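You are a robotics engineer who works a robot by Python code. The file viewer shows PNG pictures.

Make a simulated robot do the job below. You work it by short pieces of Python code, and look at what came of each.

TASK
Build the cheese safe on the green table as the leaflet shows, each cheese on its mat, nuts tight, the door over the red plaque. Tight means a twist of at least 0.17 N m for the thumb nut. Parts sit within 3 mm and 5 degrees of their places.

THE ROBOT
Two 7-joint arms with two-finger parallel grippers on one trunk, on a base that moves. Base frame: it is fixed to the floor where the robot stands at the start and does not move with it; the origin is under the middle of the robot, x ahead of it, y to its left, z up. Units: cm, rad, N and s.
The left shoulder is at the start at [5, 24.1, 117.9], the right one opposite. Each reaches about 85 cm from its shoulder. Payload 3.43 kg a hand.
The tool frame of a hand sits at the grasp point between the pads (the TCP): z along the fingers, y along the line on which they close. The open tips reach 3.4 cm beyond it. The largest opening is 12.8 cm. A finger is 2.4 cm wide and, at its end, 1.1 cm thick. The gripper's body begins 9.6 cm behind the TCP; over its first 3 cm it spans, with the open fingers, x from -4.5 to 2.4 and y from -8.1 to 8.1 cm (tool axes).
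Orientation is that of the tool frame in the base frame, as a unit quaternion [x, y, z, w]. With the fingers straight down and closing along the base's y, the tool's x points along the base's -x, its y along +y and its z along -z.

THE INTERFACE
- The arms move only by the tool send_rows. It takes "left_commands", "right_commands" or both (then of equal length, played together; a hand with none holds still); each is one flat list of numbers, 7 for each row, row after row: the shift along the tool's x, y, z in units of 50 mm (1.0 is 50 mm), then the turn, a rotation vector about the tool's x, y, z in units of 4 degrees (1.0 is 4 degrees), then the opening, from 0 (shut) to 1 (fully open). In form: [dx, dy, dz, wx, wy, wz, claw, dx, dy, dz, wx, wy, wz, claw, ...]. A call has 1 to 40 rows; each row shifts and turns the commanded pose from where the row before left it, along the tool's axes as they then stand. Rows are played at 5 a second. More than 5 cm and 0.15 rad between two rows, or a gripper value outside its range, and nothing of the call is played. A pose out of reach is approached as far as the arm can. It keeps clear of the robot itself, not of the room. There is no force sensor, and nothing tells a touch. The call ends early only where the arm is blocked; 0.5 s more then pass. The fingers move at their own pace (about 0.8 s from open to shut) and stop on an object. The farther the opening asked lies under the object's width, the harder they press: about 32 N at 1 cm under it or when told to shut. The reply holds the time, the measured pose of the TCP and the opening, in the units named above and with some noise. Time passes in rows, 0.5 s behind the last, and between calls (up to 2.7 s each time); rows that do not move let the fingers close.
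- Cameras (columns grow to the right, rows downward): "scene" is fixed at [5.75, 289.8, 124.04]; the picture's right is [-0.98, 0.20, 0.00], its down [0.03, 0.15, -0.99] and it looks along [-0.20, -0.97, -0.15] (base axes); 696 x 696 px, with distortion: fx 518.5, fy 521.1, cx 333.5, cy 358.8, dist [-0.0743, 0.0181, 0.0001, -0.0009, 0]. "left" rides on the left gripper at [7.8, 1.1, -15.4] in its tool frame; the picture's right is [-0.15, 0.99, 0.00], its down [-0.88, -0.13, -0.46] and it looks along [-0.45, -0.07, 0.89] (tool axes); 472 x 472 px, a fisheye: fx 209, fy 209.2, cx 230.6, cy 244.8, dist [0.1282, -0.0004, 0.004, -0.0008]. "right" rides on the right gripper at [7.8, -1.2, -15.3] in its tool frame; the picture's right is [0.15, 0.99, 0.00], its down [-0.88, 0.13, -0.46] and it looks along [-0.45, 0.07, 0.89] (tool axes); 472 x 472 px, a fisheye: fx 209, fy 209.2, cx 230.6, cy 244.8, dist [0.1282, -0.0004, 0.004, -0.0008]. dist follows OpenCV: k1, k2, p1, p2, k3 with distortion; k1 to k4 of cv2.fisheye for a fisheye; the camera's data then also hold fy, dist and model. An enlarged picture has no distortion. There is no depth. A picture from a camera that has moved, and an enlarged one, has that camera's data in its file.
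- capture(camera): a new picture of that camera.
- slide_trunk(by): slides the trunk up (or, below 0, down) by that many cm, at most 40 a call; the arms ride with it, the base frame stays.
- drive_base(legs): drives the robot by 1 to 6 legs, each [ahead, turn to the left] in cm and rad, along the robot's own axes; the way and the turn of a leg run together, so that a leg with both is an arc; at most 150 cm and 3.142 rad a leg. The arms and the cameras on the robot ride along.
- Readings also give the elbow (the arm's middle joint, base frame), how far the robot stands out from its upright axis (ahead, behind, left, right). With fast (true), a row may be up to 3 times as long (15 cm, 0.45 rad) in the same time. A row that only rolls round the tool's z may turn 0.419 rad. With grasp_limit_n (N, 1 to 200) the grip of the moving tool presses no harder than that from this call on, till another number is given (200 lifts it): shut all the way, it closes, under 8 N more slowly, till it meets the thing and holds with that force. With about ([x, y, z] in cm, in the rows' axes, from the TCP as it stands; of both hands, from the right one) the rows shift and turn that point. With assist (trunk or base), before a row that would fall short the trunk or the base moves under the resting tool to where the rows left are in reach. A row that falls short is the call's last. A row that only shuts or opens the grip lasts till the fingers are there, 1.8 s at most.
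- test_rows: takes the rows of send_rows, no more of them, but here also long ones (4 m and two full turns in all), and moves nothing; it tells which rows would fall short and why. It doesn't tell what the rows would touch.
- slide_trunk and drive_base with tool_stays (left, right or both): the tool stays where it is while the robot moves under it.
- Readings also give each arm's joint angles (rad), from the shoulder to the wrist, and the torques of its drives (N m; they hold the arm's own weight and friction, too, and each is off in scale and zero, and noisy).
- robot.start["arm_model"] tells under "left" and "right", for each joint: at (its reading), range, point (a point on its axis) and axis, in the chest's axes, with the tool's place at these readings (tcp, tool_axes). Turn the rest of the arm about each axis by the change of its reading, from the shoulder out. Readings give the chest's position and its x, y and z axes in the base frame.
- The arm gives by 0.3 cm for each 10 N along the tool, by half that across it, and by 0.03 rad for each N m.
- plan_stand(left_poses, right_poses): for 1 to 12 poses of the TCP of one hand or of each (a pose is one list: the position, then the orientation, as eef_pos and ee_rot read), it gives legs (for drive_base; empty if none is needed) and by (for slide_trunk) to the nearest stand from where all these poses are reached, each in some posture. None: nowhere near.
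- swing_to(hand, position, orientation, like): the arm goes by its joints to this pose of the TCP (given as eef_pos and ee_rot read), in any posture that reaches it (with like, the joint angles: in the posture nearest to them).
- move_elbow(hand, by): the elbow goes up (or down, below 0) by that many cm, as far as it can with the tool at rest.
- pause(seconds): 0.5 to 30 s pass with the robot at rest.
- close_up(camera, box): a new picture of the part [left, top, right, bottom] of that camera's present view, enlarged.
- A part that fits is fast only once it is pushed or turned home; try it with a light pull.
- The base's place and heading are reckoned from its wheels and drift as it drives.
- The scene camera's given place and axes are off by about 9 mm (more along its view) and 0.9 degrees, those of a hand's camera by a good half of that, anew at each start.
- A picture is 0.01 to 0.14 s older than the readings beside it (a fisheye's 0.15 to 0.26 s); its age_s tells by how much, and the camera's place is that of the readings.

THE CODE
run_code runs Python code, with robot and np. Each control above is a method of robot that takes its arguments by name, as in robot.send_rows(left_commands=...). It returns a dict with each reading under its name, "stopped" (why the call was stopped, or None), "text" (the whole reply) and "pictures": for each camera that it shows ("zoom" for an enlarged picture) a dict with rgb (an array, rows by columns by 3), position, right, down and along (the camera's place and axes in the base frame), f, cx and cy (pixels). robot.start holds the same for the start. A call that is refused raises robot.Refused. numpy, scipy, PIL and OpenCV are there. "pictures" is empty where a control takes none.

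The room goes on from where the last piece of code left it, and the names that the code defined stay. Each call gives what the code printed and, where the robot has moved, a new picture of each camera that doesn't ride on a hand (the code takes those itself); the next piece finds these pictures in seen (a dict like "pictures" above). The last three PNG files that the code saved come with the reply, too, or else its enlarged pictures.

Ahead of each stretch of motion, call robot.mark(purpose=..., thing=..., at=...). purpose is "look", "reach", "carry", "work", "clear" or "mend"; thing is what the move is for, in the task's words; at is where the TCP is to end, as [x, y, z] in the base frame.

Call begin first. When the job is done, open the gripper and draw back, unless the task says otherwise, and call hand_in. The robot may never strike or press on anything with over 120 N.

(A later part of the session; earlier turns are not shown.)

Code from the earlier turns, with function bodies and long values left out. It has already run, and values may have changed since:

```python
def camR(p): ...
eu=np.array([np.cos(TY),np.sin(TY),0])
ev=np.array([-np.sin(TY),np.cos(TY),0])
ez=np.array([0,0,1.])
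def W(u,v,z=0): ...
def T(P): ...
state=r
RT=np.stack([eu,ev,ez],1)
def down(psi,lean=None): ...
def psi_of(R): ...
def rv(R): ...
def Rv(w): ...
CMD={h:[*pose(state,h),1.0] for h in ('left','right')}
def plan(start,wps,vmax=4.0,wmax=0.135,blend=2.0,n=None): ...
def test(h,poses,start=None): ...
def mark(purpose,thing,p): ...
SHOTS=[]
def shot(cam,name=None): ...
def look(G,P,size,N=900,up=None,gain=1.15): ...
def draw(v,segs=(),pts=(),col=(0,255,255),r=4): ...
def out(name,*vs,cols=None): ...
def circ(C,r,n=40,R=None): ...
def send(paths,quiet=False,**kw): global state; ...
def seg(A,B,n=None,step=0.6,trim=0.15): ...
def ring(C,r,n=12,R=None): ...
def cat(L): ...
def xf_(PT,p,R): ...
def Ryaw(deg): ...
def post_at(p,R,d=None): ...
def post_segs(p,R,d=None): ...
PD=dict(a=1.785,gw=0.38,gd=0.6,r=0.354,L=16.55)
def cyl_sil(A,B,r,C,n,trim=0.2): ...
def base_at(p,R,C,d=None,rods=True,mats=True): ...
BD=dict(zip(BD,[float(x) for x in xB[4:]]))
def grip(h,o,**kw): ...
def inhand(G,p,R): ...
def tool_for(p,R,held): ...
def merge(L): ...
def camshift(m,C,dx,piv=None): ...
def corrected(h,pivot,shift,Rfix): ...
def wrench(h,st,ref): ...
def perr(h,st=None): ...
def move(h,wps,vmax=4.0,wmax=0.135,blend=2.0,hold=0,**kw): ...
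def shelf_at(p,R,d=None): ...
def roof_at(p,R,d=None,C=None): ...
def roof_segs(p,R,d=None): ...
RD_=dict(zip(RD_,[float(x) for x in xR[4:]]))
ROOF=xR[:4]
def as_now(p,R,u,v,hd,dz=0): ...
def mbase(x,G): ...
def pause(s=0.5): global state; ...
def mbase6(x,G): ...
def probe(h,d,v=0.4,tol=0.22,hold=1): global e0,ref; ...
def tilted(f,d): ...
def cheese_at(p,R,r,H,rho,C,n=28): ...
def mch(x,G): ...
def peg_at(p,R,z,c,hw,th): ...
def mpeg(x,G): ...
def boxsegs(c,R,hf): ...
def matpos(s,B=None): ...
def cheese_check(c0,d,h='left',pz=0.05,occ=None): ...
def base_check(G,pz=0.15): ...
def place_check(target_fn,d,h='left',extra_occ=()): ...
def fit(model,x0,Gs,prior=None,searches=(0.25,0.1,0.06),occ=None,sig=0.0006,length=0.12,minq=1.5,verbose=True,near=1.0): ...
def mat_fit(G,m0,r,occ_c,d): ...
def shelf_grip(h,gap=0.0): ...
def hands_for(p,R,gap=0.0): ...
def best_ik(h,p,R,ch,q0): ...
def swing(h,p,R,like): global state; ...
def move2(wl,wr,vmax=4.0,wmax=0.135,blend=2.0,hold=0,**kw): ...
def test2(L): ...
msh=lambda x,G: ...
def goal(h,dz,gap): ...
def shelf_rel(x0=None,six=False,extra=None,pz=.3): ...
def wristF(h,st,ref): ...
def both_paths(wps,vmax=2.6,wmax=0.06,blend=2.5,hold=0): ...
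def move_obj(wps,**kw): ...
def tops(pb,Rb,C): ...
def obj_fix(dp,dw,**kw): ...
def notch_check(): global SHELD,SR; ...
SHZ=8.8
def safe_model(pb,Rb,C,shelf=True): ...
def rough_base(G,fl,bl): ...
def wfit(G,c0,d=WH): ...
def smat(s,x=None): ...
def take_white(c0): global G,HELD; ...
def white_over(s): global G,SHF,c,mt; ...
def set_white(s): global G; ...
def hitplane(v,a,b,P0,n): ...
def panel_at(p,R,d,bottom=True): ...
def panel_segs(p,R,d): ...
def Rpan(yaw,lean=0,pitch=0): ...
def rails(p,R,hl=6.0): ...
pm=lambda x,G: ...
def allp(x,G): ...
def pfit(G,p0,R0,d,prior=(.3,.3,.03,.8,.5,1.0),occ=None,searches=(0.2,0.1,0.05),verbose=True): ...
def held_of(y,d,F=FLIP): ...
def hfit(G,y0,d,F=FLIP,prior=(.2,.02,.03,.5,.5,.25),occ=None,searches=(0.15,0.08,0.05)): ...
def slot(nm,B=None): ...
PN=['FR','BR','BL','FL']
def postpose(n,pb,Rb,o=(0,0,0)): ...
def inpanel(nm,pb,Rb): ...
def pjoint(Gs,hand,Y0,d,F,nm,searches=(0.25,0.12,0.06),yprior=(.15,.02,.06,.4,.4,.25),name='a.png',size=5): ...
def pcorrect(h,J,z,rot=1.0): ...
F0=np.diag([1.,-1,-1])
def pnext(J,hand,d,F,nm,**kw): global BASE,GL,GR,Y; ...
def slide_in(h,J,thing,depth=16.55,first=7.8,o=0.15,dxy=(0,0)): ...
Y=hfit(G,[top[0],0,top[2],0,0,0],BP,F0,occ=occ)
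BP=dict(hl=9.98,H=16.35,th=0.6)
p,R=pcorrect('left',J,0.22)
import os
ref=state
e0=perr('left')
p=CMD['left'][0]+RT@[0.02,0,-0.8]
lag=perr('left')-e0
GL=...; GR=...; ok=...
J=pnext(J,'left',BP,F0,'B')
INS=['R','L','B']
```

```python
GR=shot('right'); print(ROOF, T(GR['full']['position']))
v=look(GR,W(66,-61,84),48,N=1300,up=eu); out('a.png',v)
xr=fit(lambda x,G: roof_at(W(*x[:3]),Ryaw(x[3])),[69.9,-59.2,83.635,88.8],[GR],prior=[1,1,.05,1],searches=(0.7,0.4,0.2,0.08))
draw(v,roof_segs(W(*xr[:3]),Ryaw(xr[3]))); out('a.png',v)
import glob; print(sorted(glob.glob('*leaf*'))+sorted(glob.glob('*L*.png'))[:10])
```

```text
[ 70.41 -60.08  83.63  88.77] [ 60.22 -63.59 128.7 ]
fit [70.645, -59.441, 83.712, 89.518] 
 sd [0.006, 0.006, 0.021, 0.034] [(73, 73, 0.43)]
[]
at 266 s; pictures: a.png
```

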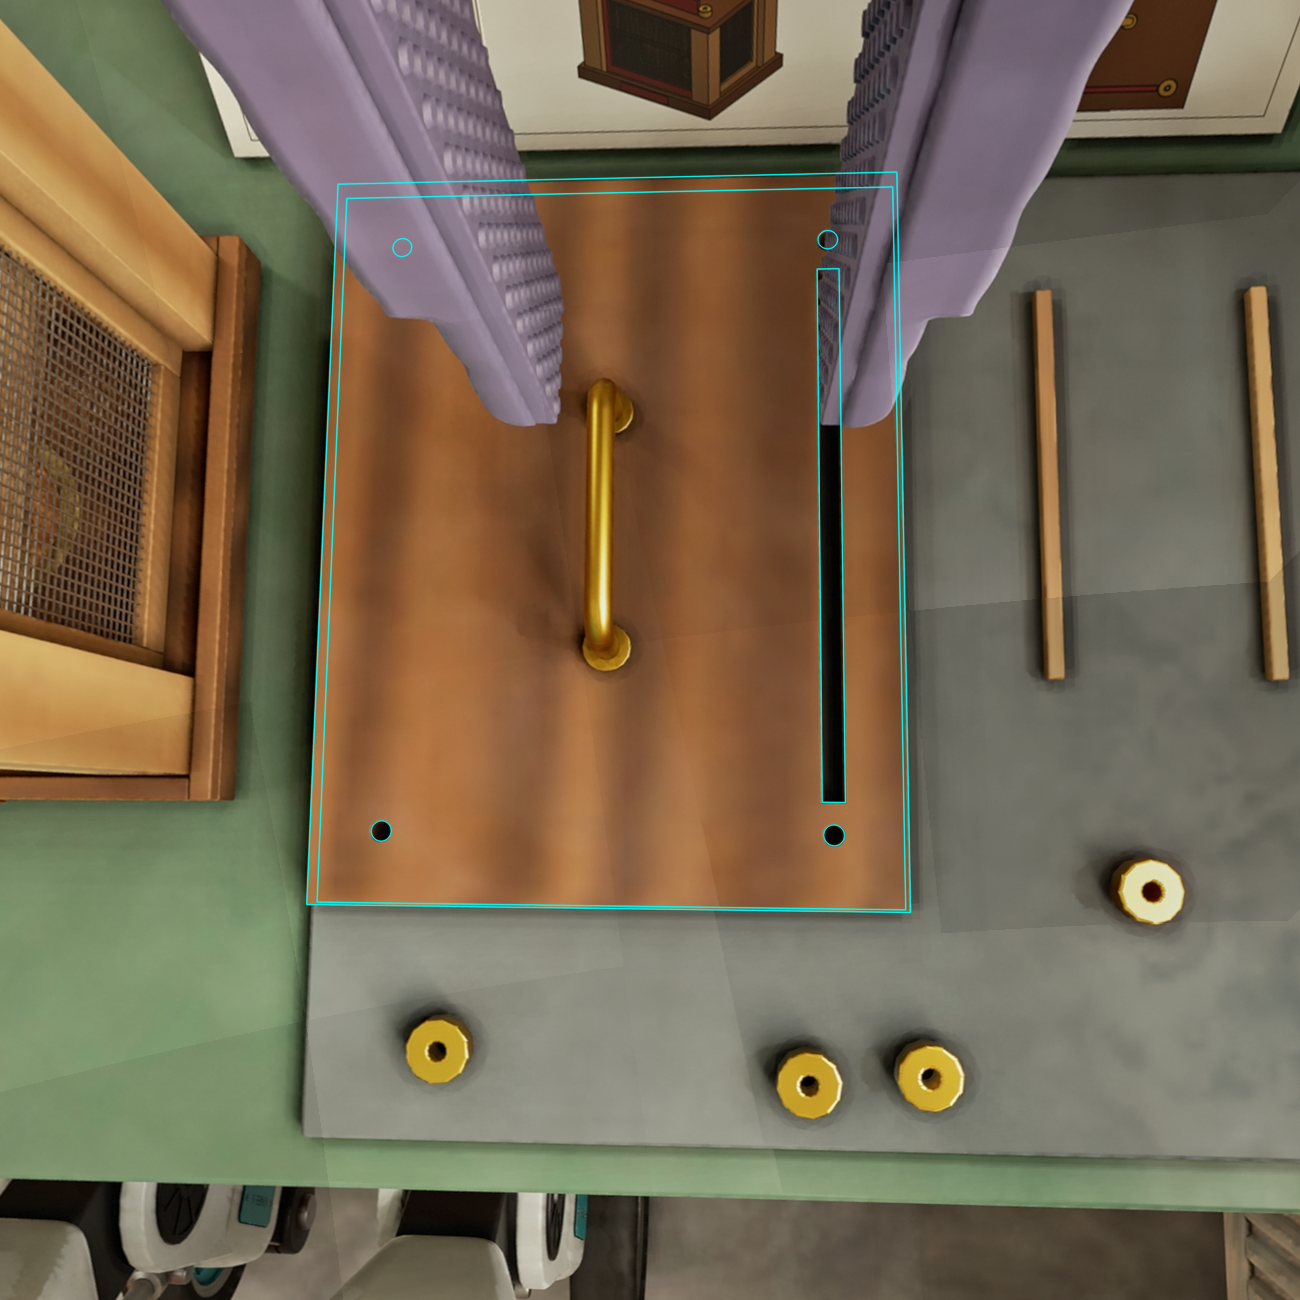

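```python
ROOF=xr
GLs=[G for G in SHOTS if G['cam']=='left' and 229<G['clock']<231][-1]
def handle_at(p,R,C,hz=3.9,r=0.47):
    P,Tn=cyl_sil(p+R@[0,-3,hz],p+R@[0,3,hz],r,C,10); E=[(P,Tn)]+[xf_(ring((0,s*4.5,0.2),0.9,12),p,R) for s in ()]
    return (*cat(E),[])
def m(x,G):
    p,R=W(*x[:3]),Ryaw(x[3]); C=G['full']['position']
    mm=merge([roof_at(p,R),handle_at(p+R@[x[6],0,0],R,C,x[4],x[5])])
    return mm if G is GR else camshift(mm,C,x[7:13])
x=fit(m,np.r_[ROOF,3.9,.47,0,np.zeros(6)],[GR,GLs],prior=[.3,.3,.05,.3,1,.1,.05,.3,.3,.2,.2,.2,.3],searches=(0.6,0.3,0.15,0.08))
p,R=W(*x[:3]),Ryaw(x[3]); vs=[]
for G in (GR,GLs):
    v=look(G,p+[0,0,2],18,N=700,up=eu); P=m(x,G)[0]; draw(v,pts=P,r=1); vs.append(v)
out('a.png',*vs); HZ=x[4]
```

```text
fit [70.646, -59.442, 83.729, 89.515, 3.853, 0.271, -0.02, 0.219, 0.056, -0.04, -0.153, 0.193, -0.143] 
 sd [0.006, 0.005, 0.019, 0.033, 0.02, 0.004, 0.008, 0.042, 0.043, 0.046, 0.079, 0.05, 0.048] [(93, 93, 0.44), (124, 122, 0.42)]
at 266 s; pictures: a.png
```

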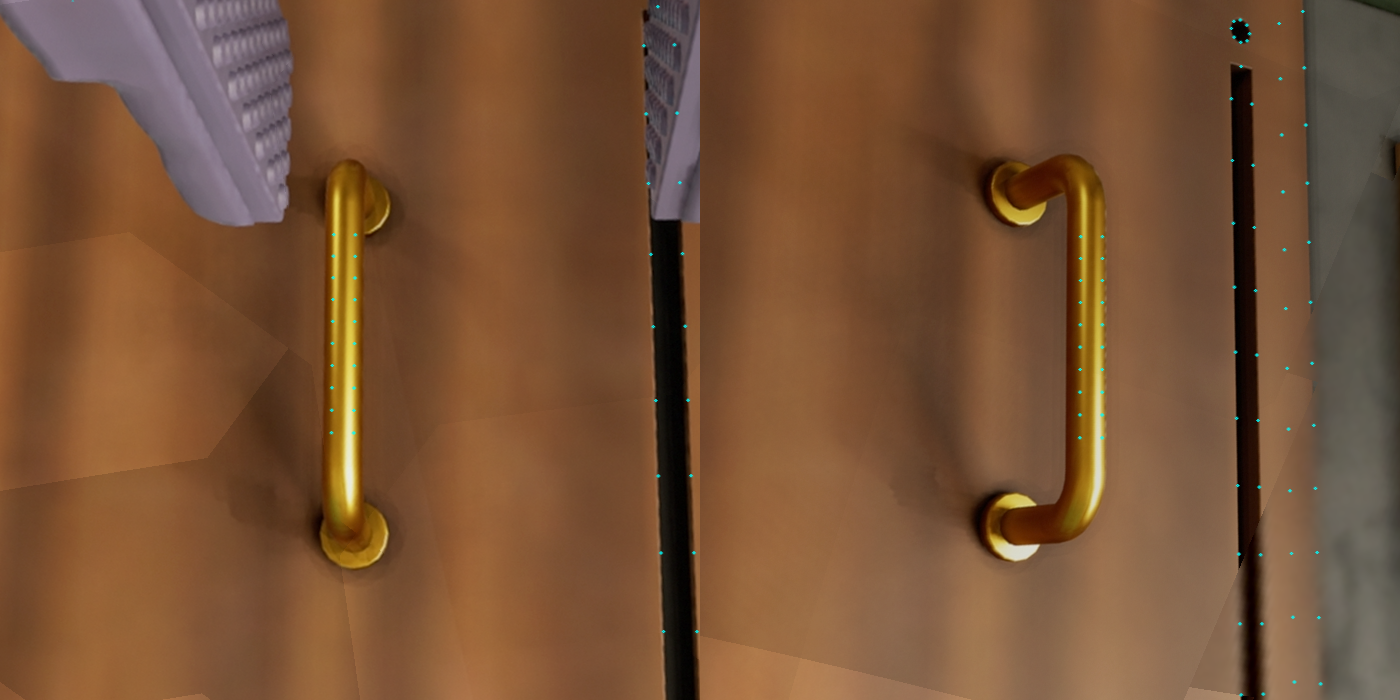

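```python
g=W(ROOF[0],ROOF[1],83.7+4.4); Rg=down(ROOF[3]+90)
pL=CMD['left'][0]
wl=[dict(p=pL+[0,0,6.5],v=3),dict(p=W(71.5,-9,116),R=down(90))]
wr=[dict(p=g+[0,0,8],R=Rg,o=0.25),dict(p=g,v=2.5)]
t=test('right',[(g+[0,0,8],Rg),(g,Rg),(g+[0,0,21],Rg),(W(71,-45,109),down(135)),(W(71.55,-30.9,109),down(89.7)),(W(71.55,-30.9,105.6),down(89.7))])
t2=test('left',[(w['p'],down(90)) for w in wl])
mark('reach','roof',g)
ok=move2(wl,wr,vmax=4.0,hold=2)
G=shot('right'); GL=shot('left')
xr=fit(lambda x,G: roof_at(W(*x[:3]),Ryaw(x[3])),ROOF,[G],prior=[.5,.5,.2,.5],searches=(0.4,0.2,0.08))
print(G['tool'][1].T@(W(*xr[:3])-G['tool'][0]))
v=look(G,W(*xr[:3]),30,N=800,up=eu); draw(v,roof_segs(W(*xr[:3]),Ryaw(xr[3]))); v2=look(GL,W(71.5,-22,98),32,N=800,up=-ev); out('a.png',v,v2)
```

```text
right hand would fall short: row 5, 6 (row 5: the arm would meet the other arm; short by 6.9 cm and 0.384 rad; no clear posture reaches the last pose from here; it does with the base 10.0 cm ahead and 0.0 to the left; it does with the tool turned by [0.087, -0.244, 0.0] rad about the base axes; with assist the robot looks for a place from which the rows are in reach)
every row is in reach
t 268.3 rows 13 chest z 118.09
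left T [ 71.62  -8.94 116.07] psi 90.0 open 1.9 | err [0.12 0.06 0.07] deg [ 0.45 -0.16 -0.01] q [2.464, 0.691, -2.187, 1.553, -0.932, 1.627, 2.257] tau [11.07, -3.58, 4.65, -3.85, -0.08, 0.16, 0.04]
right T [ 70.77 -59.47  88.16] psi 179.7 open 3.16 | err [ 0.13 -0.03  0.06] deg [ 0.02 -0.11  0.19] q [1.606, 0.873, -1.822, 1.77, -1.595, 1.346, -2.255] tau [11.52, -0.93, 6.77, -0.16, -0.06, -0.02, 0.02]
fit [70.665, -59.479, 83.695, 89.593] 
 sd [0.004, 0.003, 0.006, 0.019] [(71, 67, 0.51)]
[0.08 0.09 4.39]
at 268 s; pictures: scene, a.png
```

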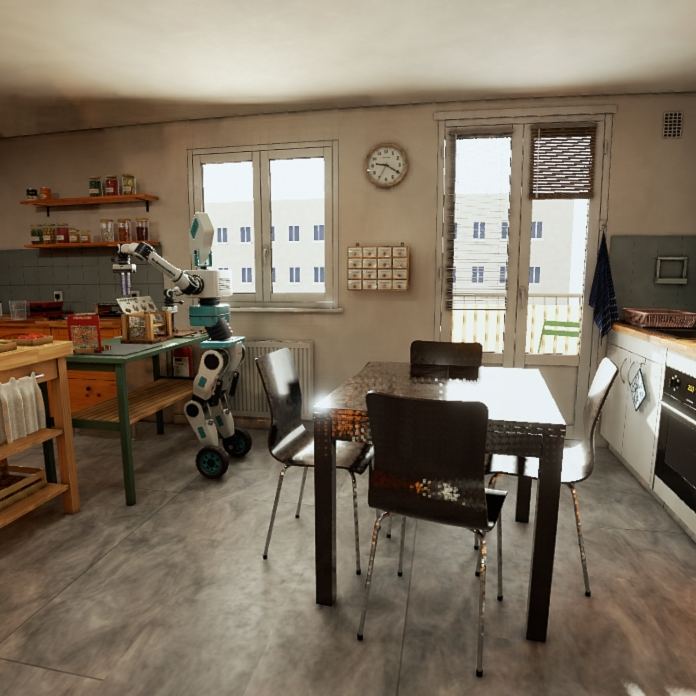

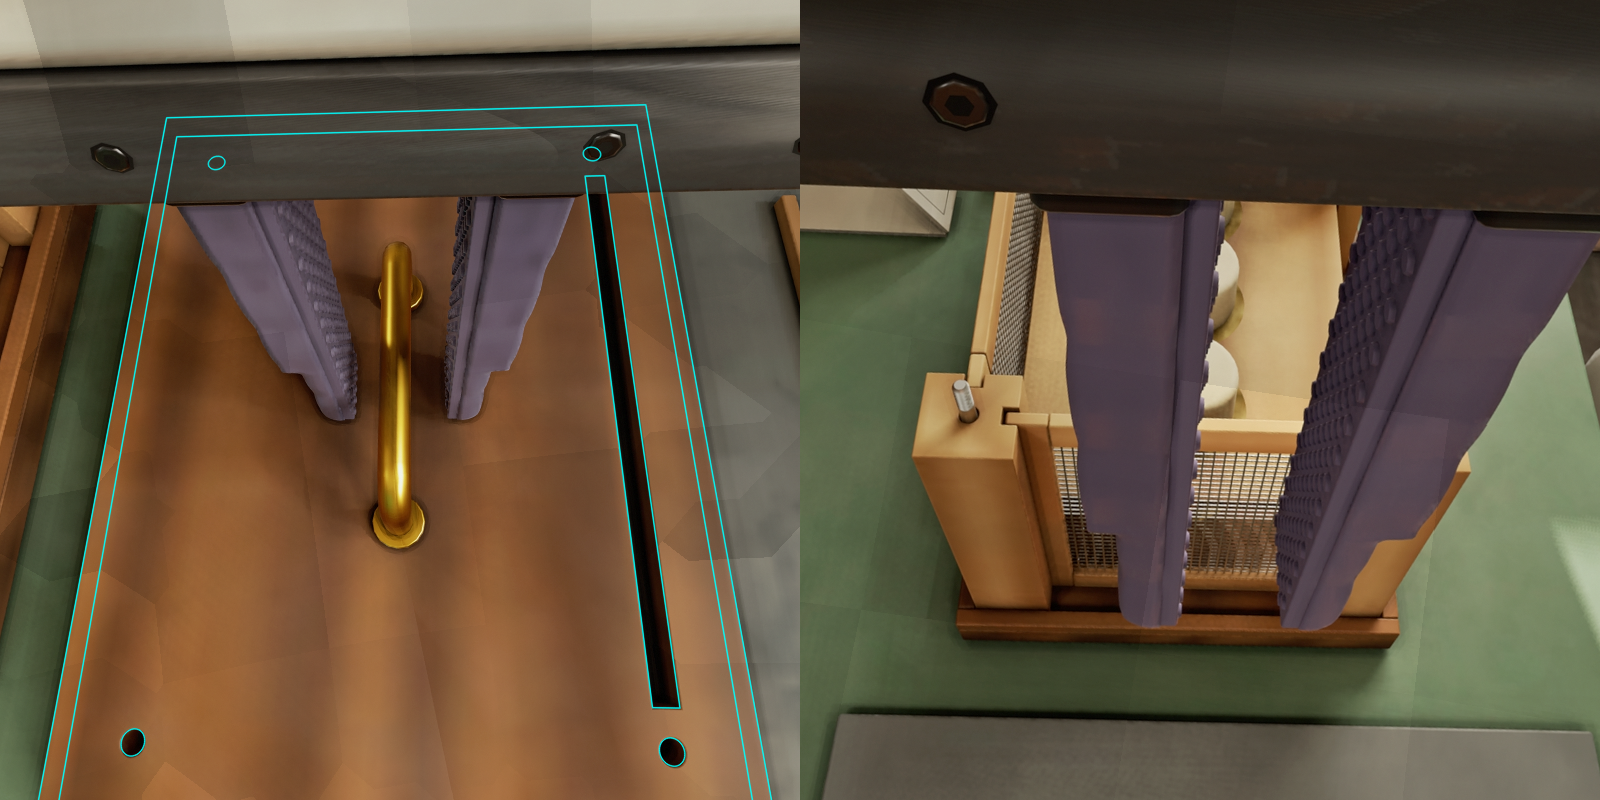

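```python
grip('right',0.0)
def rfit(G,p0,R0,prior=(.2,.2,.1,.5,.5,.5),searches=(0.2,0.1,0.05),verbose=True):
    x=fit(lambda x,G: roof_at(p0+RT@x[:3],Rv(RT@np.radians(x[3:6]))@R0),np.zeros(6),[G],prior=list(prior),searches=searches,verbose=verbose)
    return p0+RT@x[:3],Rv(RT@np.radians(x[3:6]))@R0
G=shot('right'); pr,Rr=rfit(G,W(*xr[:3]),Ryaw(xr[3])); HELD=inhand(G,pr,Rr); print(T(pr),np.degrees(rv(RT.T@Rr)),HELD[0])
BASE=np.array([71.55,-30.9,83.45,-0.3])
tg,Rt=tool_for(W(BASE[0],BASE[1],83.45+18.6+1.18+0.7),Ryaw(BASE[3]),HELD); print(T(tg),psi_of(Rt))
p0=CMD['right'][0]; R0=CMD['right'][1]
wp=[dict(p=p0+[0,0,2],v=1.5),dict(p=p0+[0,0,21.6],v=3.5),dict(p=W(71.3,-36,109.6),R=Rv([0,0,np.radians(12)])@Rt),dict(p=tg+[0,0,1.0],R=Rt,v=3),dict(p=tg,v=1)]
P=plan(CMD['right'],wp,3.5,0.12,2.0)
for p,R,o in P[5:]:
    b=p+R@HELD[0]; print(T(b),round(psi_of(R)),end=' | ')
t=test('right',[(p,R) for p,R,o in P]+[(tg-[0,0,2.8],Rt)])
```

```text
t 269.0 rows 1 chest z 118.09
right T [ 70.79 -59.42  88.18] psi 179.7 open 0.96 | err [0.14 0.02 0.08] deg [ 0.02 -0.11  0.19] q [1.606, 0.873, -1.822, 1.77, -1.595, 1.346, -2.255] tau [11.47, -0.34, 6.24, -0.19, -0.2, 0.26, 0.02]
fit [-0.008, -0.034, 0.012, 0.062, 0.055, -0.027] 
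 sd [0.004, 0.01, 0.008, 0.094, 0.049, 0.023] [(72, 72, 0.39)]
[ 70.66 -59.51  83.71] [ 0.09 -0.01 89.57] [ 0.1 -0.   4.4]
[ 71.56 -30.99 108.33] 89.74578590346631
[ 70.55 -59.44  98.53] 180 | [ 70.55 -59.44 102.02] 179 | [ 70.56 -58.83 104.49] 177 | [ 70.61 -57.23 105.29] 172 | [ 70.67 -55.15 105.29] 165 | [ 70.73 -53.06 105.28] 158 | [ 70.79 -50.98 105.27] 152 | [ 70.86 -48.9  105.26] 145 | [ 70.92 -46.82 105.25] 138 | [ 70.99 -44.74 105.24] 131 | [ 71.05 -42.66 105.23] 124 | [ 71.12 -40.59 105.22] 117 | [ 71.19 -38.51 105.21] 110 | [ 71.27 -36.32 105.18] 103 | [ 71.39 -33.75 105.08] 97 | [ 71.51 -31.65 104.71] 92 | [ 71.55 -30.9  104.19] 90 | [ 71.55 -30.9  103.93] 90 | every row is in reach
at 269 s; pictures: scene, 3392_zoom.png, 3393_zoom.png, 3394_zoom.png
```

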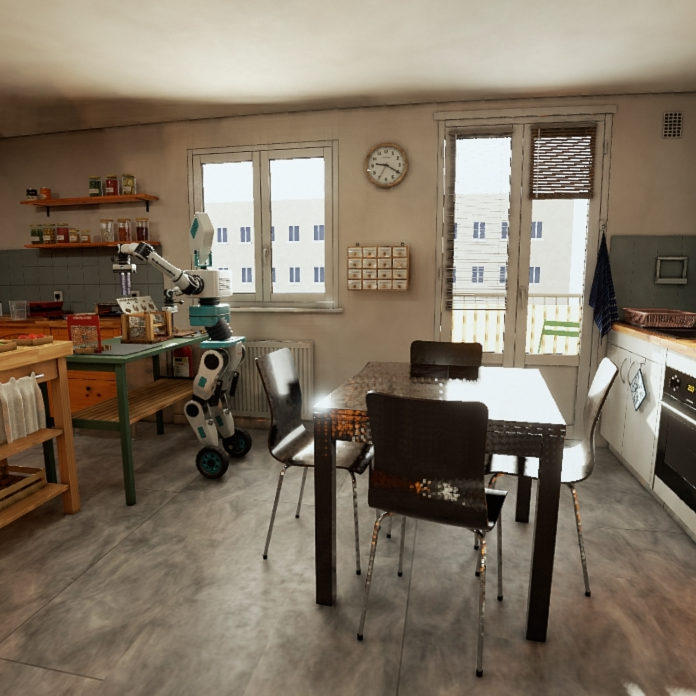

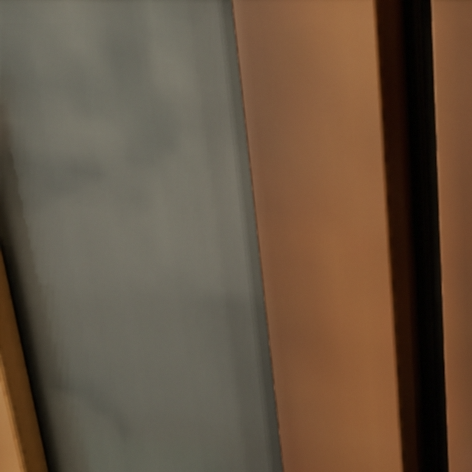

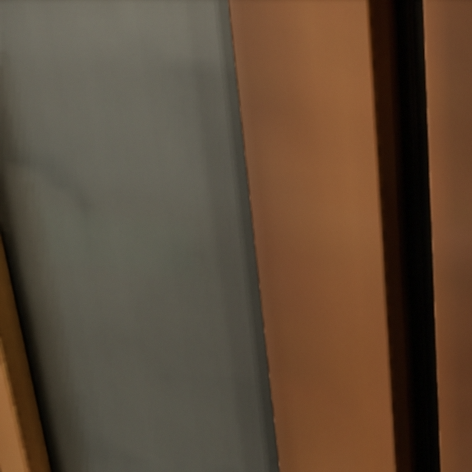

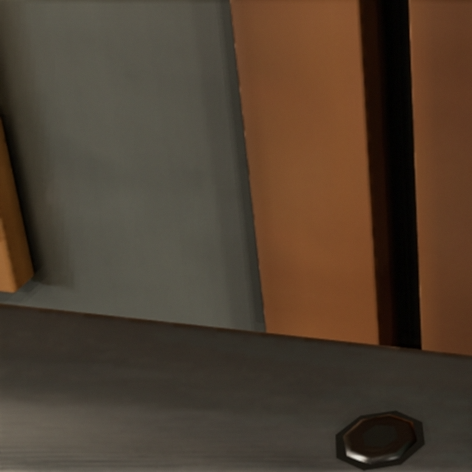

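```python
mark('carry','roof',tg-[0,0,2.75])
wp=[dict(p=p0+[0,0,2],v=1.5),dict(p=p0+[0,0,21.6],v=3.5),dict(p=W(71.5,-39,109.5),R=Rv([0,0,np.radians(3)])@Rt)]
PR=plan(CMD['right'],wp,3.5,0.125,2.0); PR+=[PR[-1]]*2
PL=[(CMD['left'][0],CMD['left'][1],min(1.0,0.15+0.12*(i+1))) for i in range(len(PR))]
ok=send({'right':PR,'left':PL})
GR=shot('right'); GL=shot('left')
tp_,tR=GR['tool']; pr,Rr=rfit(GR,tp_+tR@HELD[0],tR@HELD[1],prior=(.2,.2,.2,1.5,1.5,.5),searches=(0.35,0.2,0.1,0.05)); H2=inhand(GR,pr,Rr); print(T(pr),np.degrees(rv(RT.T@Rr)),H2[0],np.degrees(rv(H2[1]@HELD[1].T)))
v=look(GR,W(71.5,-26,102),34,N=900,up=-ev); draw(v,roof_segs(pr,Rr)); v2=look(GL,W(71.5,-22,100),32,N=900,up=-ev); out('a.png',v,v2)
```

```text
t 275.0 rows 24 chest z 118.13
right T [ 71.65 -39.05 109.45] psi 92.8 open 0.96 | err [ 0.15 -0.05 -0.05] deg [ 0.02 -0.15  0.07] q [2.033, 0.286, -1.735, 1.447, -1.131, 1.602, -0.51] tau [15.67, 1.06, 7.99, -3.26, -0.05, -0.08, 0.03]
left T [ 71.49  -8.97 115.93] psi 90.0 open 12.64 | err [-0.01  0.03 -0.07] deg [ 0.13  0.19 -0.01] q [2.464, 0.693, -2.185, 1.552, -0.929, 1.628, 2.255] tau [11.44, -3.39, 4.77, -3.61, -0.13, 0.05, -0.04]
fit [-0.004, -0.016, 0.001, -0.014, 0.57, 0.121] 
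 sd [0.01, 0.005, 0.008, 0.053, 0.096, 0.023] [(71, 70, 0.61)]
[ 71.63 -39.03 105.05] [0.07 0.44 2.88] [ 0.08 -0.01  4.4 ] [ 0.57  0.01 -0.12]
at 275 s; pictures: scene, a.png
```

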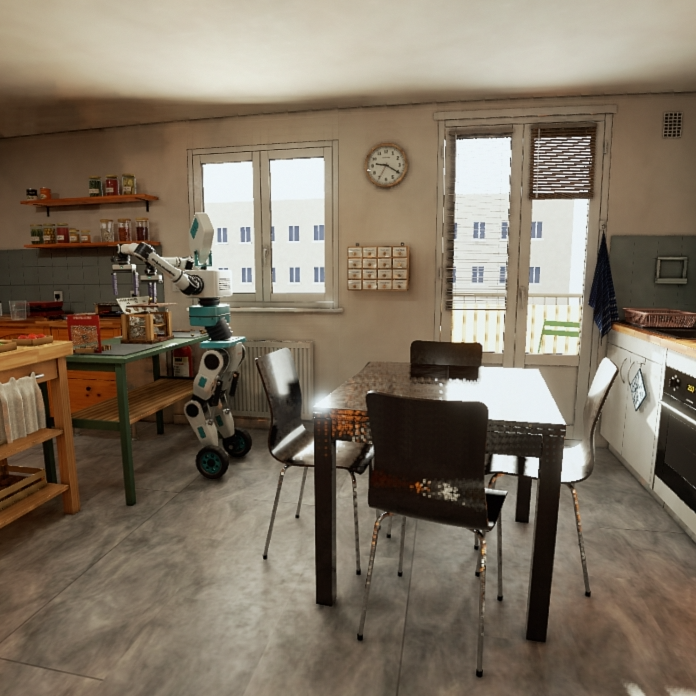

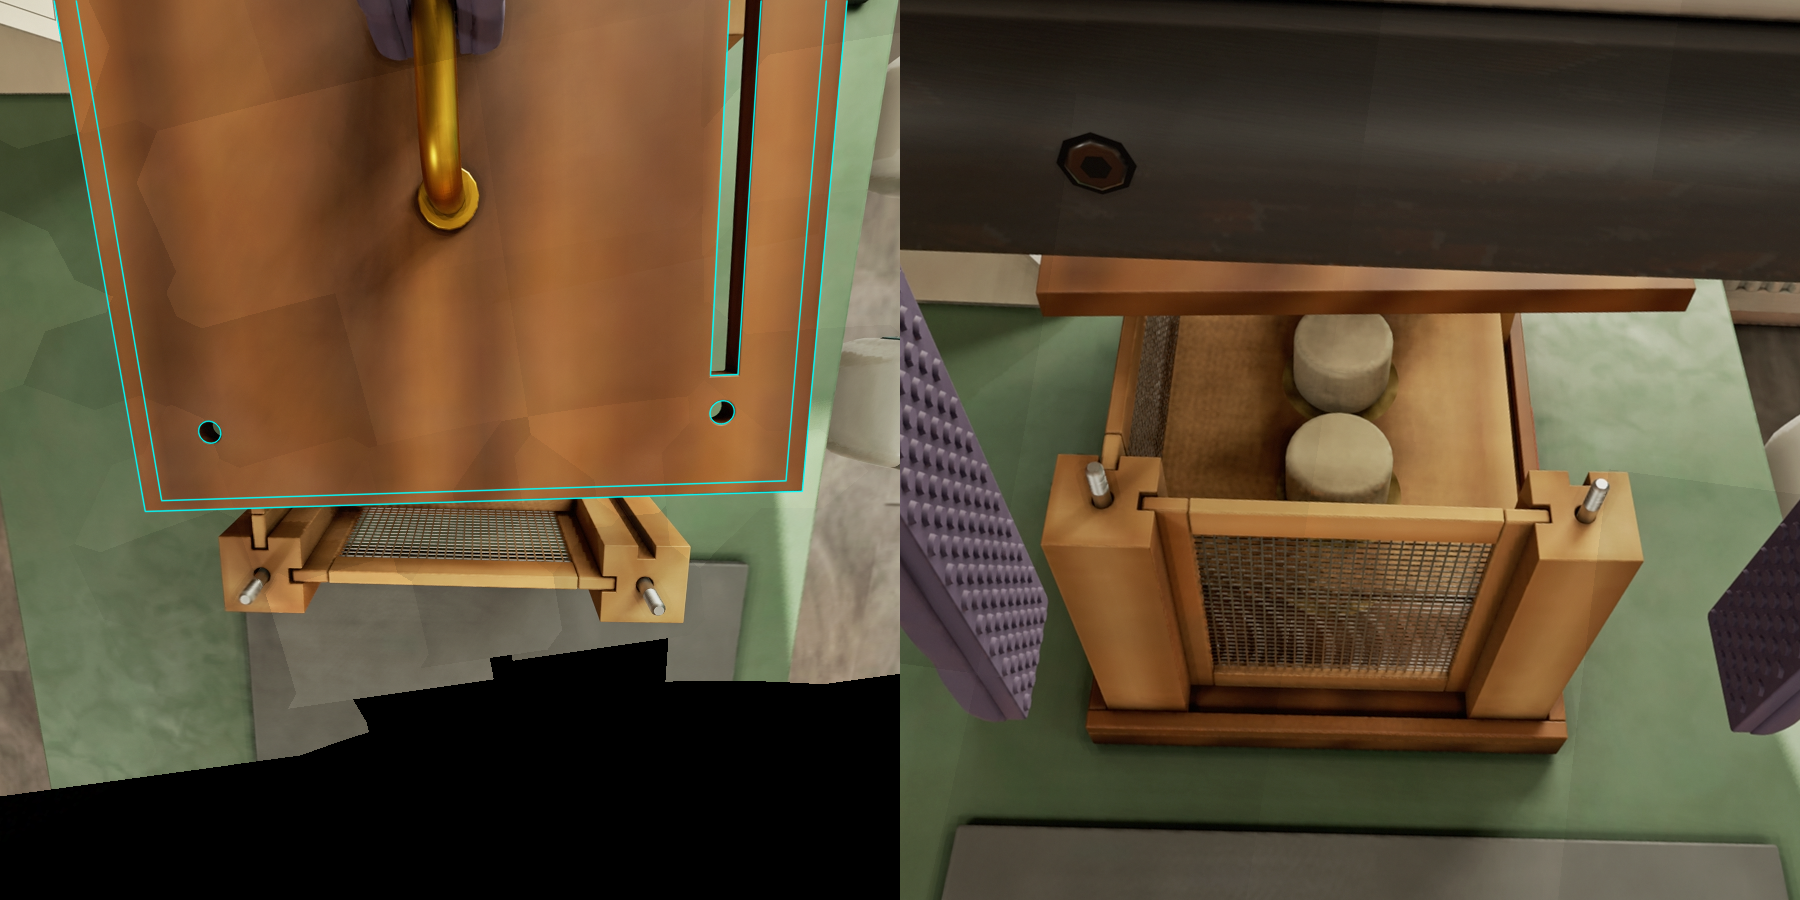

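```python
POFF=J['x'][12:24].copy(); print(POFF.reshape(4,3))
def rodtops(pb,Rb,C,z0=16.7):
    E=[]
    for su in (-1,1):
        for sv in (-1,1):
            f=pb+Rb@[su*BD['hu'],sv*BD['hv'],0]; E.append(cyl_sil(f+Rb@[0,0,z0],f+Rb@[0,0,18.45],0.295,C,6,trim=0.08)); E.append(ring(f+Rb@[0,0,18.6],0.19,8))
    return (*cat(E),[])
def rjoint(Gs,hand,pr0,Rr0,B0,searches=(0.25,0.12,0.06),bprior=(.3,.3,.1,.3,.1,.1),cs0=np.zeros(6),verbose=True,name='a.png',which=('FL','BL'),size=6,tilt0=(0,0)):
    Gh=[G for G in Gs if G['cam']==hand][0]
    def parts(x):
        pb=W(*x[6:9]); Rb=Rv(RT@np.radians([x[10],x[11],0]))@Ryaw(x[9])
        return pr0+RT@x[:3],Rv(RT@np.radians(x[3:6]))@Rr0,pb,Rb,{n:postpose(n,pb,Rb,x[12+3*i:15+3*i]) for i,n in enumerate(PN)}
    def mdl(x,G):
        pr,Rr,pb,Rb,PO=parts(x); C=G['full']['position']
        m=merge([roof_at(pr,Rr),base_at(pb,Rb,C,mats=False,rods=False),rodtops(pb,Rb,C)]+[post_at(*PO[n]) for n in PN])
        m=(m[0],m[1],m[2]+shelf_at(pb+Rb@[0,0,SHZ],Rb)[2]+[panel_at(*inpanel(k,pb,Rb))[2][0] for k in INS])
        return m if G is Gh else camshift(m,C,x[24:30])
    x=fit(mdl,np.r_[np.zeros(6),B0,tilt0,POFF,cs0],Gs,prior=[.2,.2,.2,.5,.5,.4,*bprior]+[.03,.03,.4]*4+[.15]*3+[.25]*3,searches=searches,verbose=False)
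    pr,Rr,pb,Rb,PO=parts(x); print('roof',T(pr),'base',x[6:12],'\nposts',x[12:24].reshape(4,3).round(2).tolist(),'cam',x[24:30],[(len(o[1])) for o in fit.O])
    vs=[]; D={}
    for n in PN:
        s=np.array([-1 if n[0]=='F' else 1,1 if n[1]=='L' else -1]); tip=pb+Rb@[s[0]*8.315,s[1]*11.31,18.6]; hole=pr+Rr@[s[0]*8.315,s[1]*11.31,-RD_['th']]
        D[n]=RT.T@(hole-tip); print(n,'hole - tip',D[n],end='; ')
        if n in which:
            for G in Gs:
                off=(lambda P:P) if G is Gh else (lambda P:camshift((np.atleast_2d(P),np.atleast_2d(P),[]),G['full']['position'],x[24:30])[0])
                v=look(G,tip,size,N=480,up=-ev); draw(v,[off(np.array(s)) for s in roof_segs(pr,Rr)]); draw(v,[off(np.array(s)) for s in post_segs(*PO[n])]+[off(circ(tip,.19))],col=(255,0,0)); vs+=[dict(rgb=v['rgb']),v]
    print('\nturn needed',T(np.degrees(rv(Rb@Rr.T))))
    if vs: out(name,*vs,cols=2*len(Gs))
    return dict(x=x,pr=pr,Rr=Rr,pb=pb,Rb=Rb,D=D)
HELD=H2
K=rjoint([GL,GR],'right',pr,Rr,BASE,searches=(0.35,0.2,0.1,0.06))
```

```text
[[ 0.08  0.02  0.31]
 [ 0.05 -0.03 -0.72]
 [-0.   -0.03  0.01]
 [ 0.07 -0.03  0.8 ]]
roof [ 71.62 -39.03 105.04] base [ 71.45 -30.91  83.41  -0.27   0.04   0.04] 
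posts [[0.07, 0.03, 0.35], [0.05, -0.03, -0.72], [0.02, -0.03, 0.01], [0.06, -0.04, 0.69]] cam [-0.   -0.05 -0.05 -0.02 -0.09  0.02] [248, 222]
FR hole - tip [ 0.78 -8.55  1.93]; BR hole - tip [ 0.76 -7.64  1.84]; BL hole - tip [-0.48 -7.67  1.84]; FL hole - tip [-0.45 -8.57  1.94]; 
turn needed [-0.01 -0.33 -3.14]
at 275 s; pictures: a.png
```

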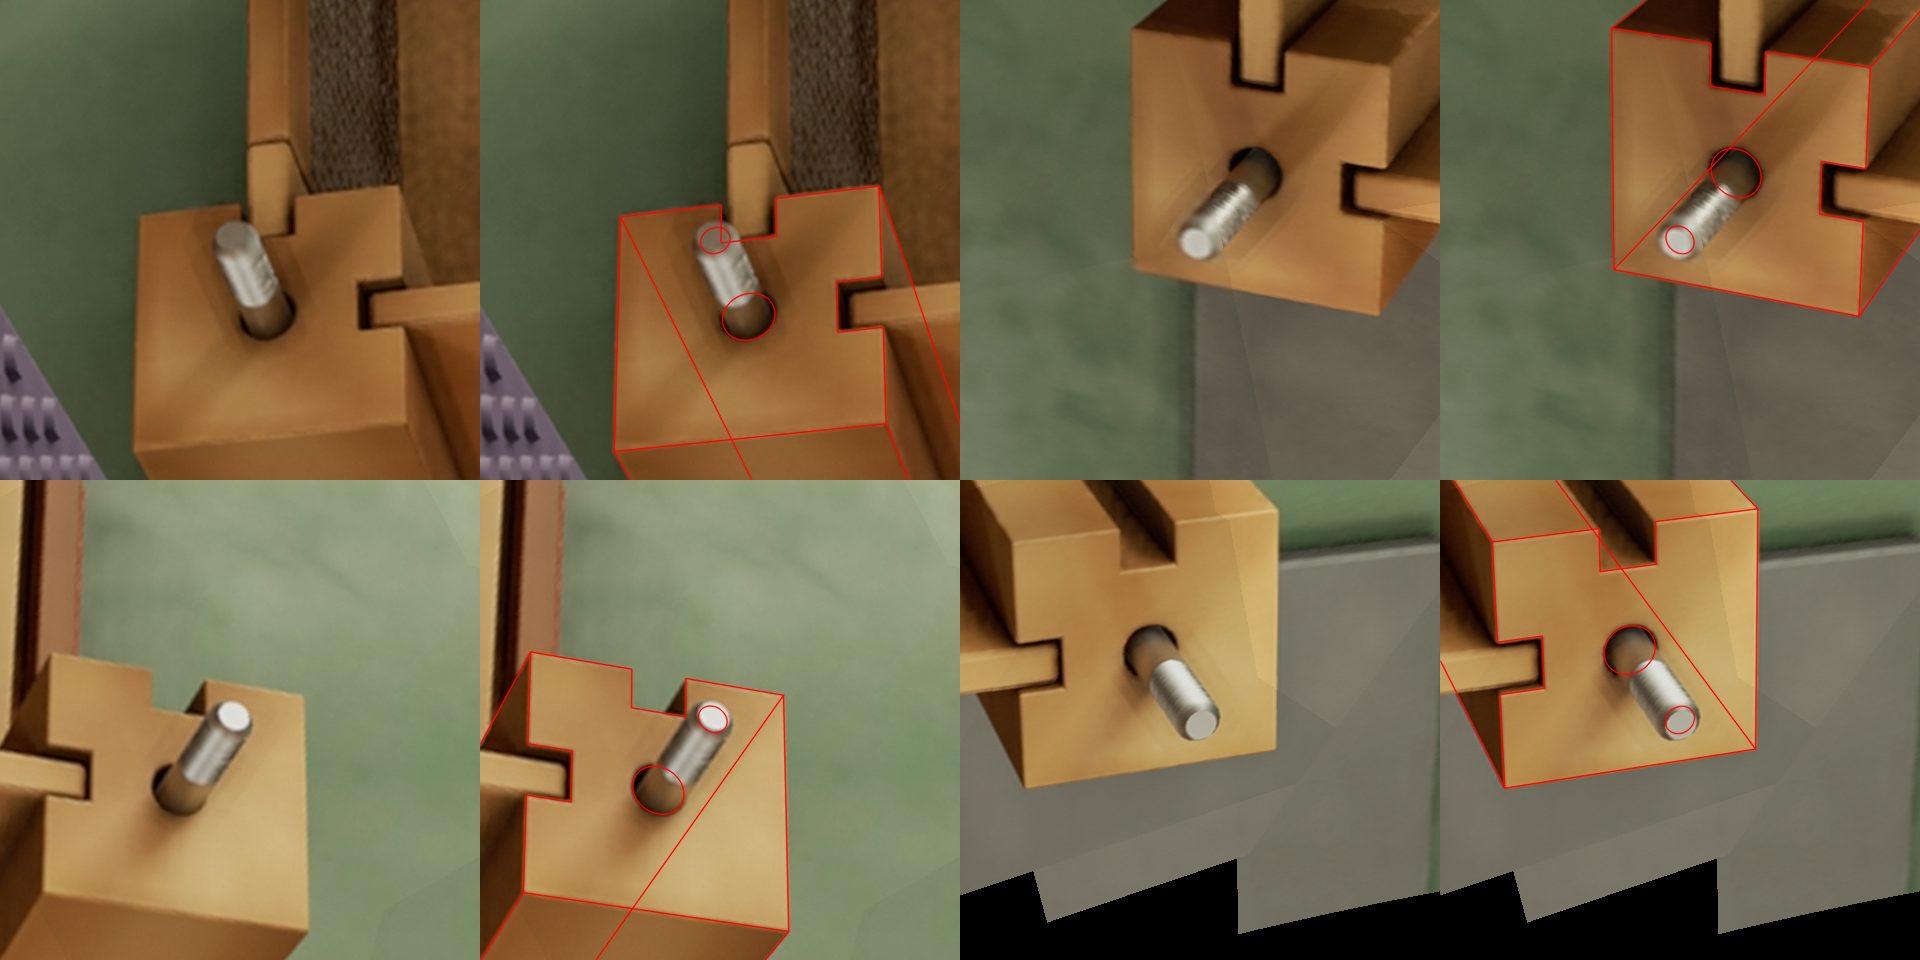

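```python
def rcorrect(K,z,rot=1.0):
    tgt=K['pb']+K['Rb']@[0,0,18.63+RD_['th']+z]; w=rv(K['Rb']@K['Rr'].T)*rot
    return corrected('right',K['pr'],tgt-K['pr'],Rv(w))
def rnext(K,**kw):
    global GL,GR,HELD,POFF
    GL=shot('left'); GR=shot('right'); tp_,tR=GR['tool']; x=K['x']; POFF=x[12:24].copy()
    K2=rjoint([GL,GR],'right',tp_+tR@HELD[0],tR@HELD[1],x[6:10],tilt0=x[10:12],**kw); HELD=inhand(GR,K2['pr'],K2['Rr']); print('held',HELD[0]); return K2
HELD=inhand(GR,K['pr'],K['Rr'])
p,R=rcorrect(K,0.3)
ok=move('right',[dict(p=p+[0,0,0.8],R=R,v=2.5),dict(p=p,v=0.8)],blend=1.5,hold=2)
K=rnext(K)
```

```text
t 276.7 rows 8 chest z 118.09
right T [ 71.46 -30.9  108.  ] psi 89.7 open 0.96 | err [ 0.14 -0.01  0.06] deg [0.06 0.02 0.06] q [2.014, 0.045, -1.754, 1.271, -1.107, 1.557, -0.403] tau [15.06, 2.05, 7.4, -3.3, -0.08, -0.04, 0.01]
roof [ 71.43 -30.88 103.59] base [ 71.48 -30.98  83.42  -0.05  -0.01   0.07] 
posts [[0.07, 0.03, 0.35], [0.05, -0.03, -0.72], [0.04, -0.07, -0.03], [0.05, -0.01, 0.46]] cam [ 0.07 -0.03 -0.02 -0.   -0.14 -0.13] [160, 71]
FR hole - tip [-0.11  0.13  0.42]; BR hole - tip [-0.11  0.08  0.38]; BL hole - tip [-0.04  0.08  0.44]; FL hole - tip [-0.04  0.13  0.49]; 
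turn needed [-0.16 -0.15  0.18]
held [ 0.08 -0.01  4.4 ]
at 277 s; pictures: scene, a.png
```

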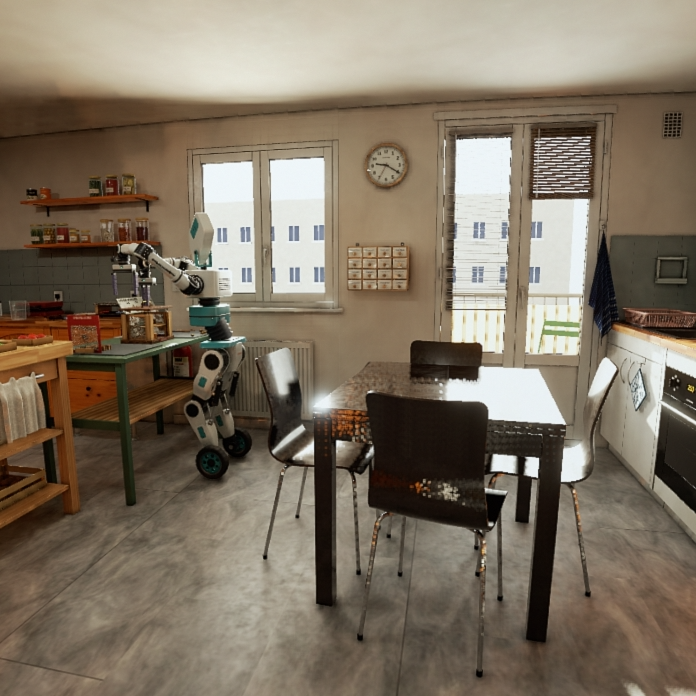

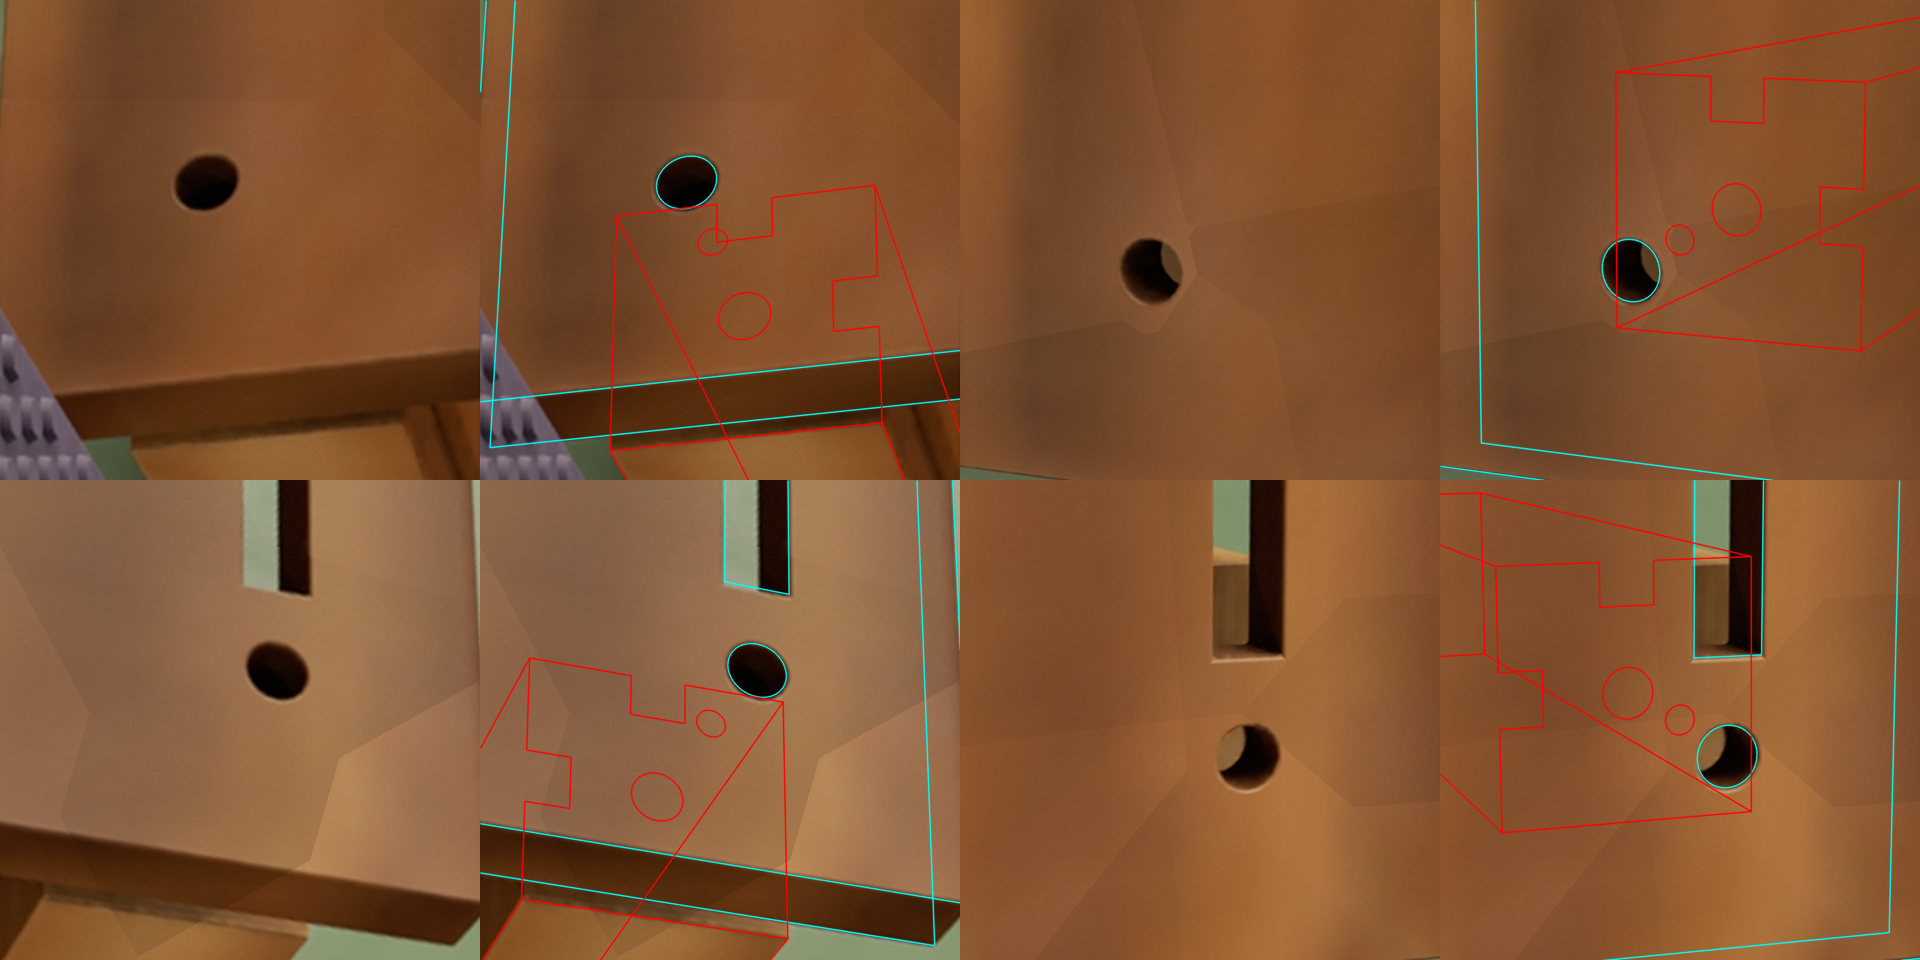

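```python
G275=[G for G in SHOTS if abs(G['clock']-275.0)<0.3]; GL0=[G for G in G275 if G['cam']=='left'][-1]; GR0=[G for G in G275 if G['cam']=='right'][-1]
def roof2(p,R,d):
    P,Tn,_=roof_at(p,R,d); th=d['th']; e=0.01
    def bx(x0,x1,y0,y1): return (p+R@[(x0+x1)/2,(y0+y1)/2,-th/2],R,((x1-x0)/2-e,(y1-y0)/2-e,th/2-e))
    a,b=-d['hu']-d['sw'],-d['hu']+d['sw']
    return P,Tn,[bx(-d['ou'],a,-d['ov'],d['ov']),bx(b,d['ou'],-d['ov'],d['ov']),bx(a-.1,b+.1,d['sl'],d['ov']),bx(a-.1,b+.1,-d['ov'],-d['sl'])]
def rigid(m,G0,G1):
    R0,R1=camR(G0['full']),camR(G1['full']); A=R1@R0.T; C0,C1=G0['full']['position'],G1['full']['position']
    return C1+(m[0]-C0)@A.T,m[1]@A.T,[(C1+A@(b[0]-C0),A@b[1],b[2]) for b in m[2]]
KEYS=['hu','hv','hr','ou','ov','th','sw','sl']
def rmulti(pairs,B0,searches=(0.2,0.1,0.06),name='a.png',which=('FL','BL'),size=6):
    "pairs of (left,right) shots; the left camera stood still; the first right shot is the frame"
    n=len(pairs); h0=HELD
    def parts(x,i):
        pb=W(*x[6:9]); Rb=Rv(RT@np.radians([x[10],x[11],0]))@Ryaw(x[9]); tp_,tR=pairs[i][1]['tool']
        hp=h0[0]+x[:3]; hR=Rv(np.radians(x[3:6]))@h0[1]; d=dict(zip(KEYS,x[30:38]))
        if i: e=x[38+12*(i-1):44+12*(i-1)]; tp2=tp_+RT@e[:3]; tR2=Rv(RT@np.radians(e[3:]))@tR
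        else: tp2,tR2=tp_,tR
        return tp2+tR2@hp,tR2@hR,pb,Rb,{k:postpose(k,pb,Rb,x[12+3*j:15+3*j]) for j,k in enumerate(PN)},d,(tp_,tR,tp2,tR2)
    def warp(m,x,G):
        i=[k for k in range(n) if any(G is g for g in pairs[k])][0]; tp_,tR,tp2,tR2=parts(x,i)[6]
        if G['cam']=='right':
            A=tR@tR2.T; return tp_+(m[0]-tp2)@A.T,m[1]@A.T,[(tp_+A@(b[0]-tp2),A@b[1],b[2]) for b in m[2]]
        m=camshift(m,pairs[0][0]['full']['position'],x[24:30])
        if i: m=rigid(camshift(m,pairs[0][0]['full']['position'],x[44+12*(i-1):50+12*(i-1)]),pairs[0][0],G)
        return m
    def mdl(x,G):
        i=[k for k in range(n) if any(G is g for g in pairs[k])][0]
        pr,Rr,pb,Rb,PO,d,_=parts(x,i); C=G['full']['position']
        q,Rq=PO['FL']; ex=seg(q+Rb@[-1.7,-PD['a'],0],q+Rb@[-0.5,-PD['a'],0],12)
        m=merge([roof2(pr,Rr,d),base_at(pb,Rb,C,mats=False,rods=False),rodtops(pb,Rb,C),(*ex,[])]+[post_at(*PO[k]) for k in PN])
        m=(m[0],m[1],m[2]+shelf_at(pb+Rb@[0,0,SHZ],Rb)[2]+[panel_at(*inpanel(k,pb,Rb))[2][0] for k in INS])
        return warp(m,x,G)
    x0=np.r_[np.zeros(6),B0,0,0,POFF,np.zeros(6),[RD_[k] for k in KEYS],np.zeros(12*(n-1))]
    pri=[.05,.05,.05,.3,.3,.2,.3,.3,.1,.3,.1,.1]+[.02,.02,.3]*4+[.15]*3+[.25]*3+[.02,.03,.03,.03,.03,.04,.03,.04]+([.1]*3+[.15]*3+[.02]*3+[.04]*3)*(n-1)
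    x=fit(mdl,x0,[g for p in pairs for g in p],prior=pri,searches=searches,verbose=False)
    pr,Rr,pb,Rb,PO,d,_=parts(x,n-1); print('base',x[6:12],'dims',{k:round(v,3) for k,v in d.items()},'\ncam',x[24:30],'moves',x[38:],[(len(o[1])) for o in fit.O]); vs=[]
    for k in PN:
        s=np.array([-1 if k[0]=='F' else 1,1 if k[1]=='L' else -1]); tip=pb+Rb@[s[0]*8.315,s[1]*11.31,18.6]; hole=pr+Rr@[s[0]*8.315,s[1]*d['hv']-s[1]*(d['hv']-11.31)*(k[1]=='R')*2,-d['th']]
        tip=pb+Rb@[s[0]*8.315,s[1]*BD['hv']-s[1]*(BD['hv']-11.31)*(k[1]=='R')*2,18.6]
        print(k,'hole - tip',RT.T@(hole-tip),end='; ')
        if k in which:
            for G in pairs[-1]:
                off=lambda P:warp((np.atleast_2d(P),np.atleast_2d(P),[]),x,G)[0]
                v=look(G,tip,size,N=480,up=-ev); draw(v,[off(np.array(s)) for s in roof_segs(pr,Rr,d)]); draw(v,[off(np.array(s)) for s in post_segs(*PO[k])]+[off(circ(tip,.19))],col=(255,0,0)); vs+=[dict(rgb=v['rgb']),v]
    print('\nturn needed',T(np.degrees(rv(Rb@Rr.T)))); out(name,*vs,cols=4)
    return dict(x=x,pr=pr,Rr=Rr,pb=pb,Rb=Rb,d=d)
POFF=np.array([[0.07,0.03,0.35],[0.05,-0.03,-0.72],[0.02,-0.03,0.01],[0.06,-0.04,0.69]]).ravel()
GL1,GR1=GL,GR
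K=rmulti([(GL0,GR0),(GL1,GR1)],[71.45,-30.91,83.41,-0.27])
```

```text
base [ 71.48 -30.91  83.4   -0.2    0.03   0.01] dims {'hu': np.float64(8.316), 'hv': np.float64(11.341), 'hr': np.float64(0.384), 'ou': np.float64(11.001), 'ov': np.float64(14.042), 'th': np.float64(1.177), 'sw': np.float64(0.441), 'sl': np.float64(10.167)} 
cam [ 0.04 -0.06 -0.01 -0.   -0.04 -0.04] moves [-0.01 -0.02 -0.1   0.11 -0.11 -0.01  0.01  0.01  0.02  0.   -0.02 -0.02] [258, 237, 160, 84]
FR hole - tip [-0.07  0.09  0.26]; BR hole - tip [-0.07  0.08  0.24]; BL hole - tip [-0.05  0.08  0.32]; FL hole - tip [-0.05  0.09  0.34]; 
turn needed [-0.21 -0.05  0.03]
at 277 s; pictures: a.png
```

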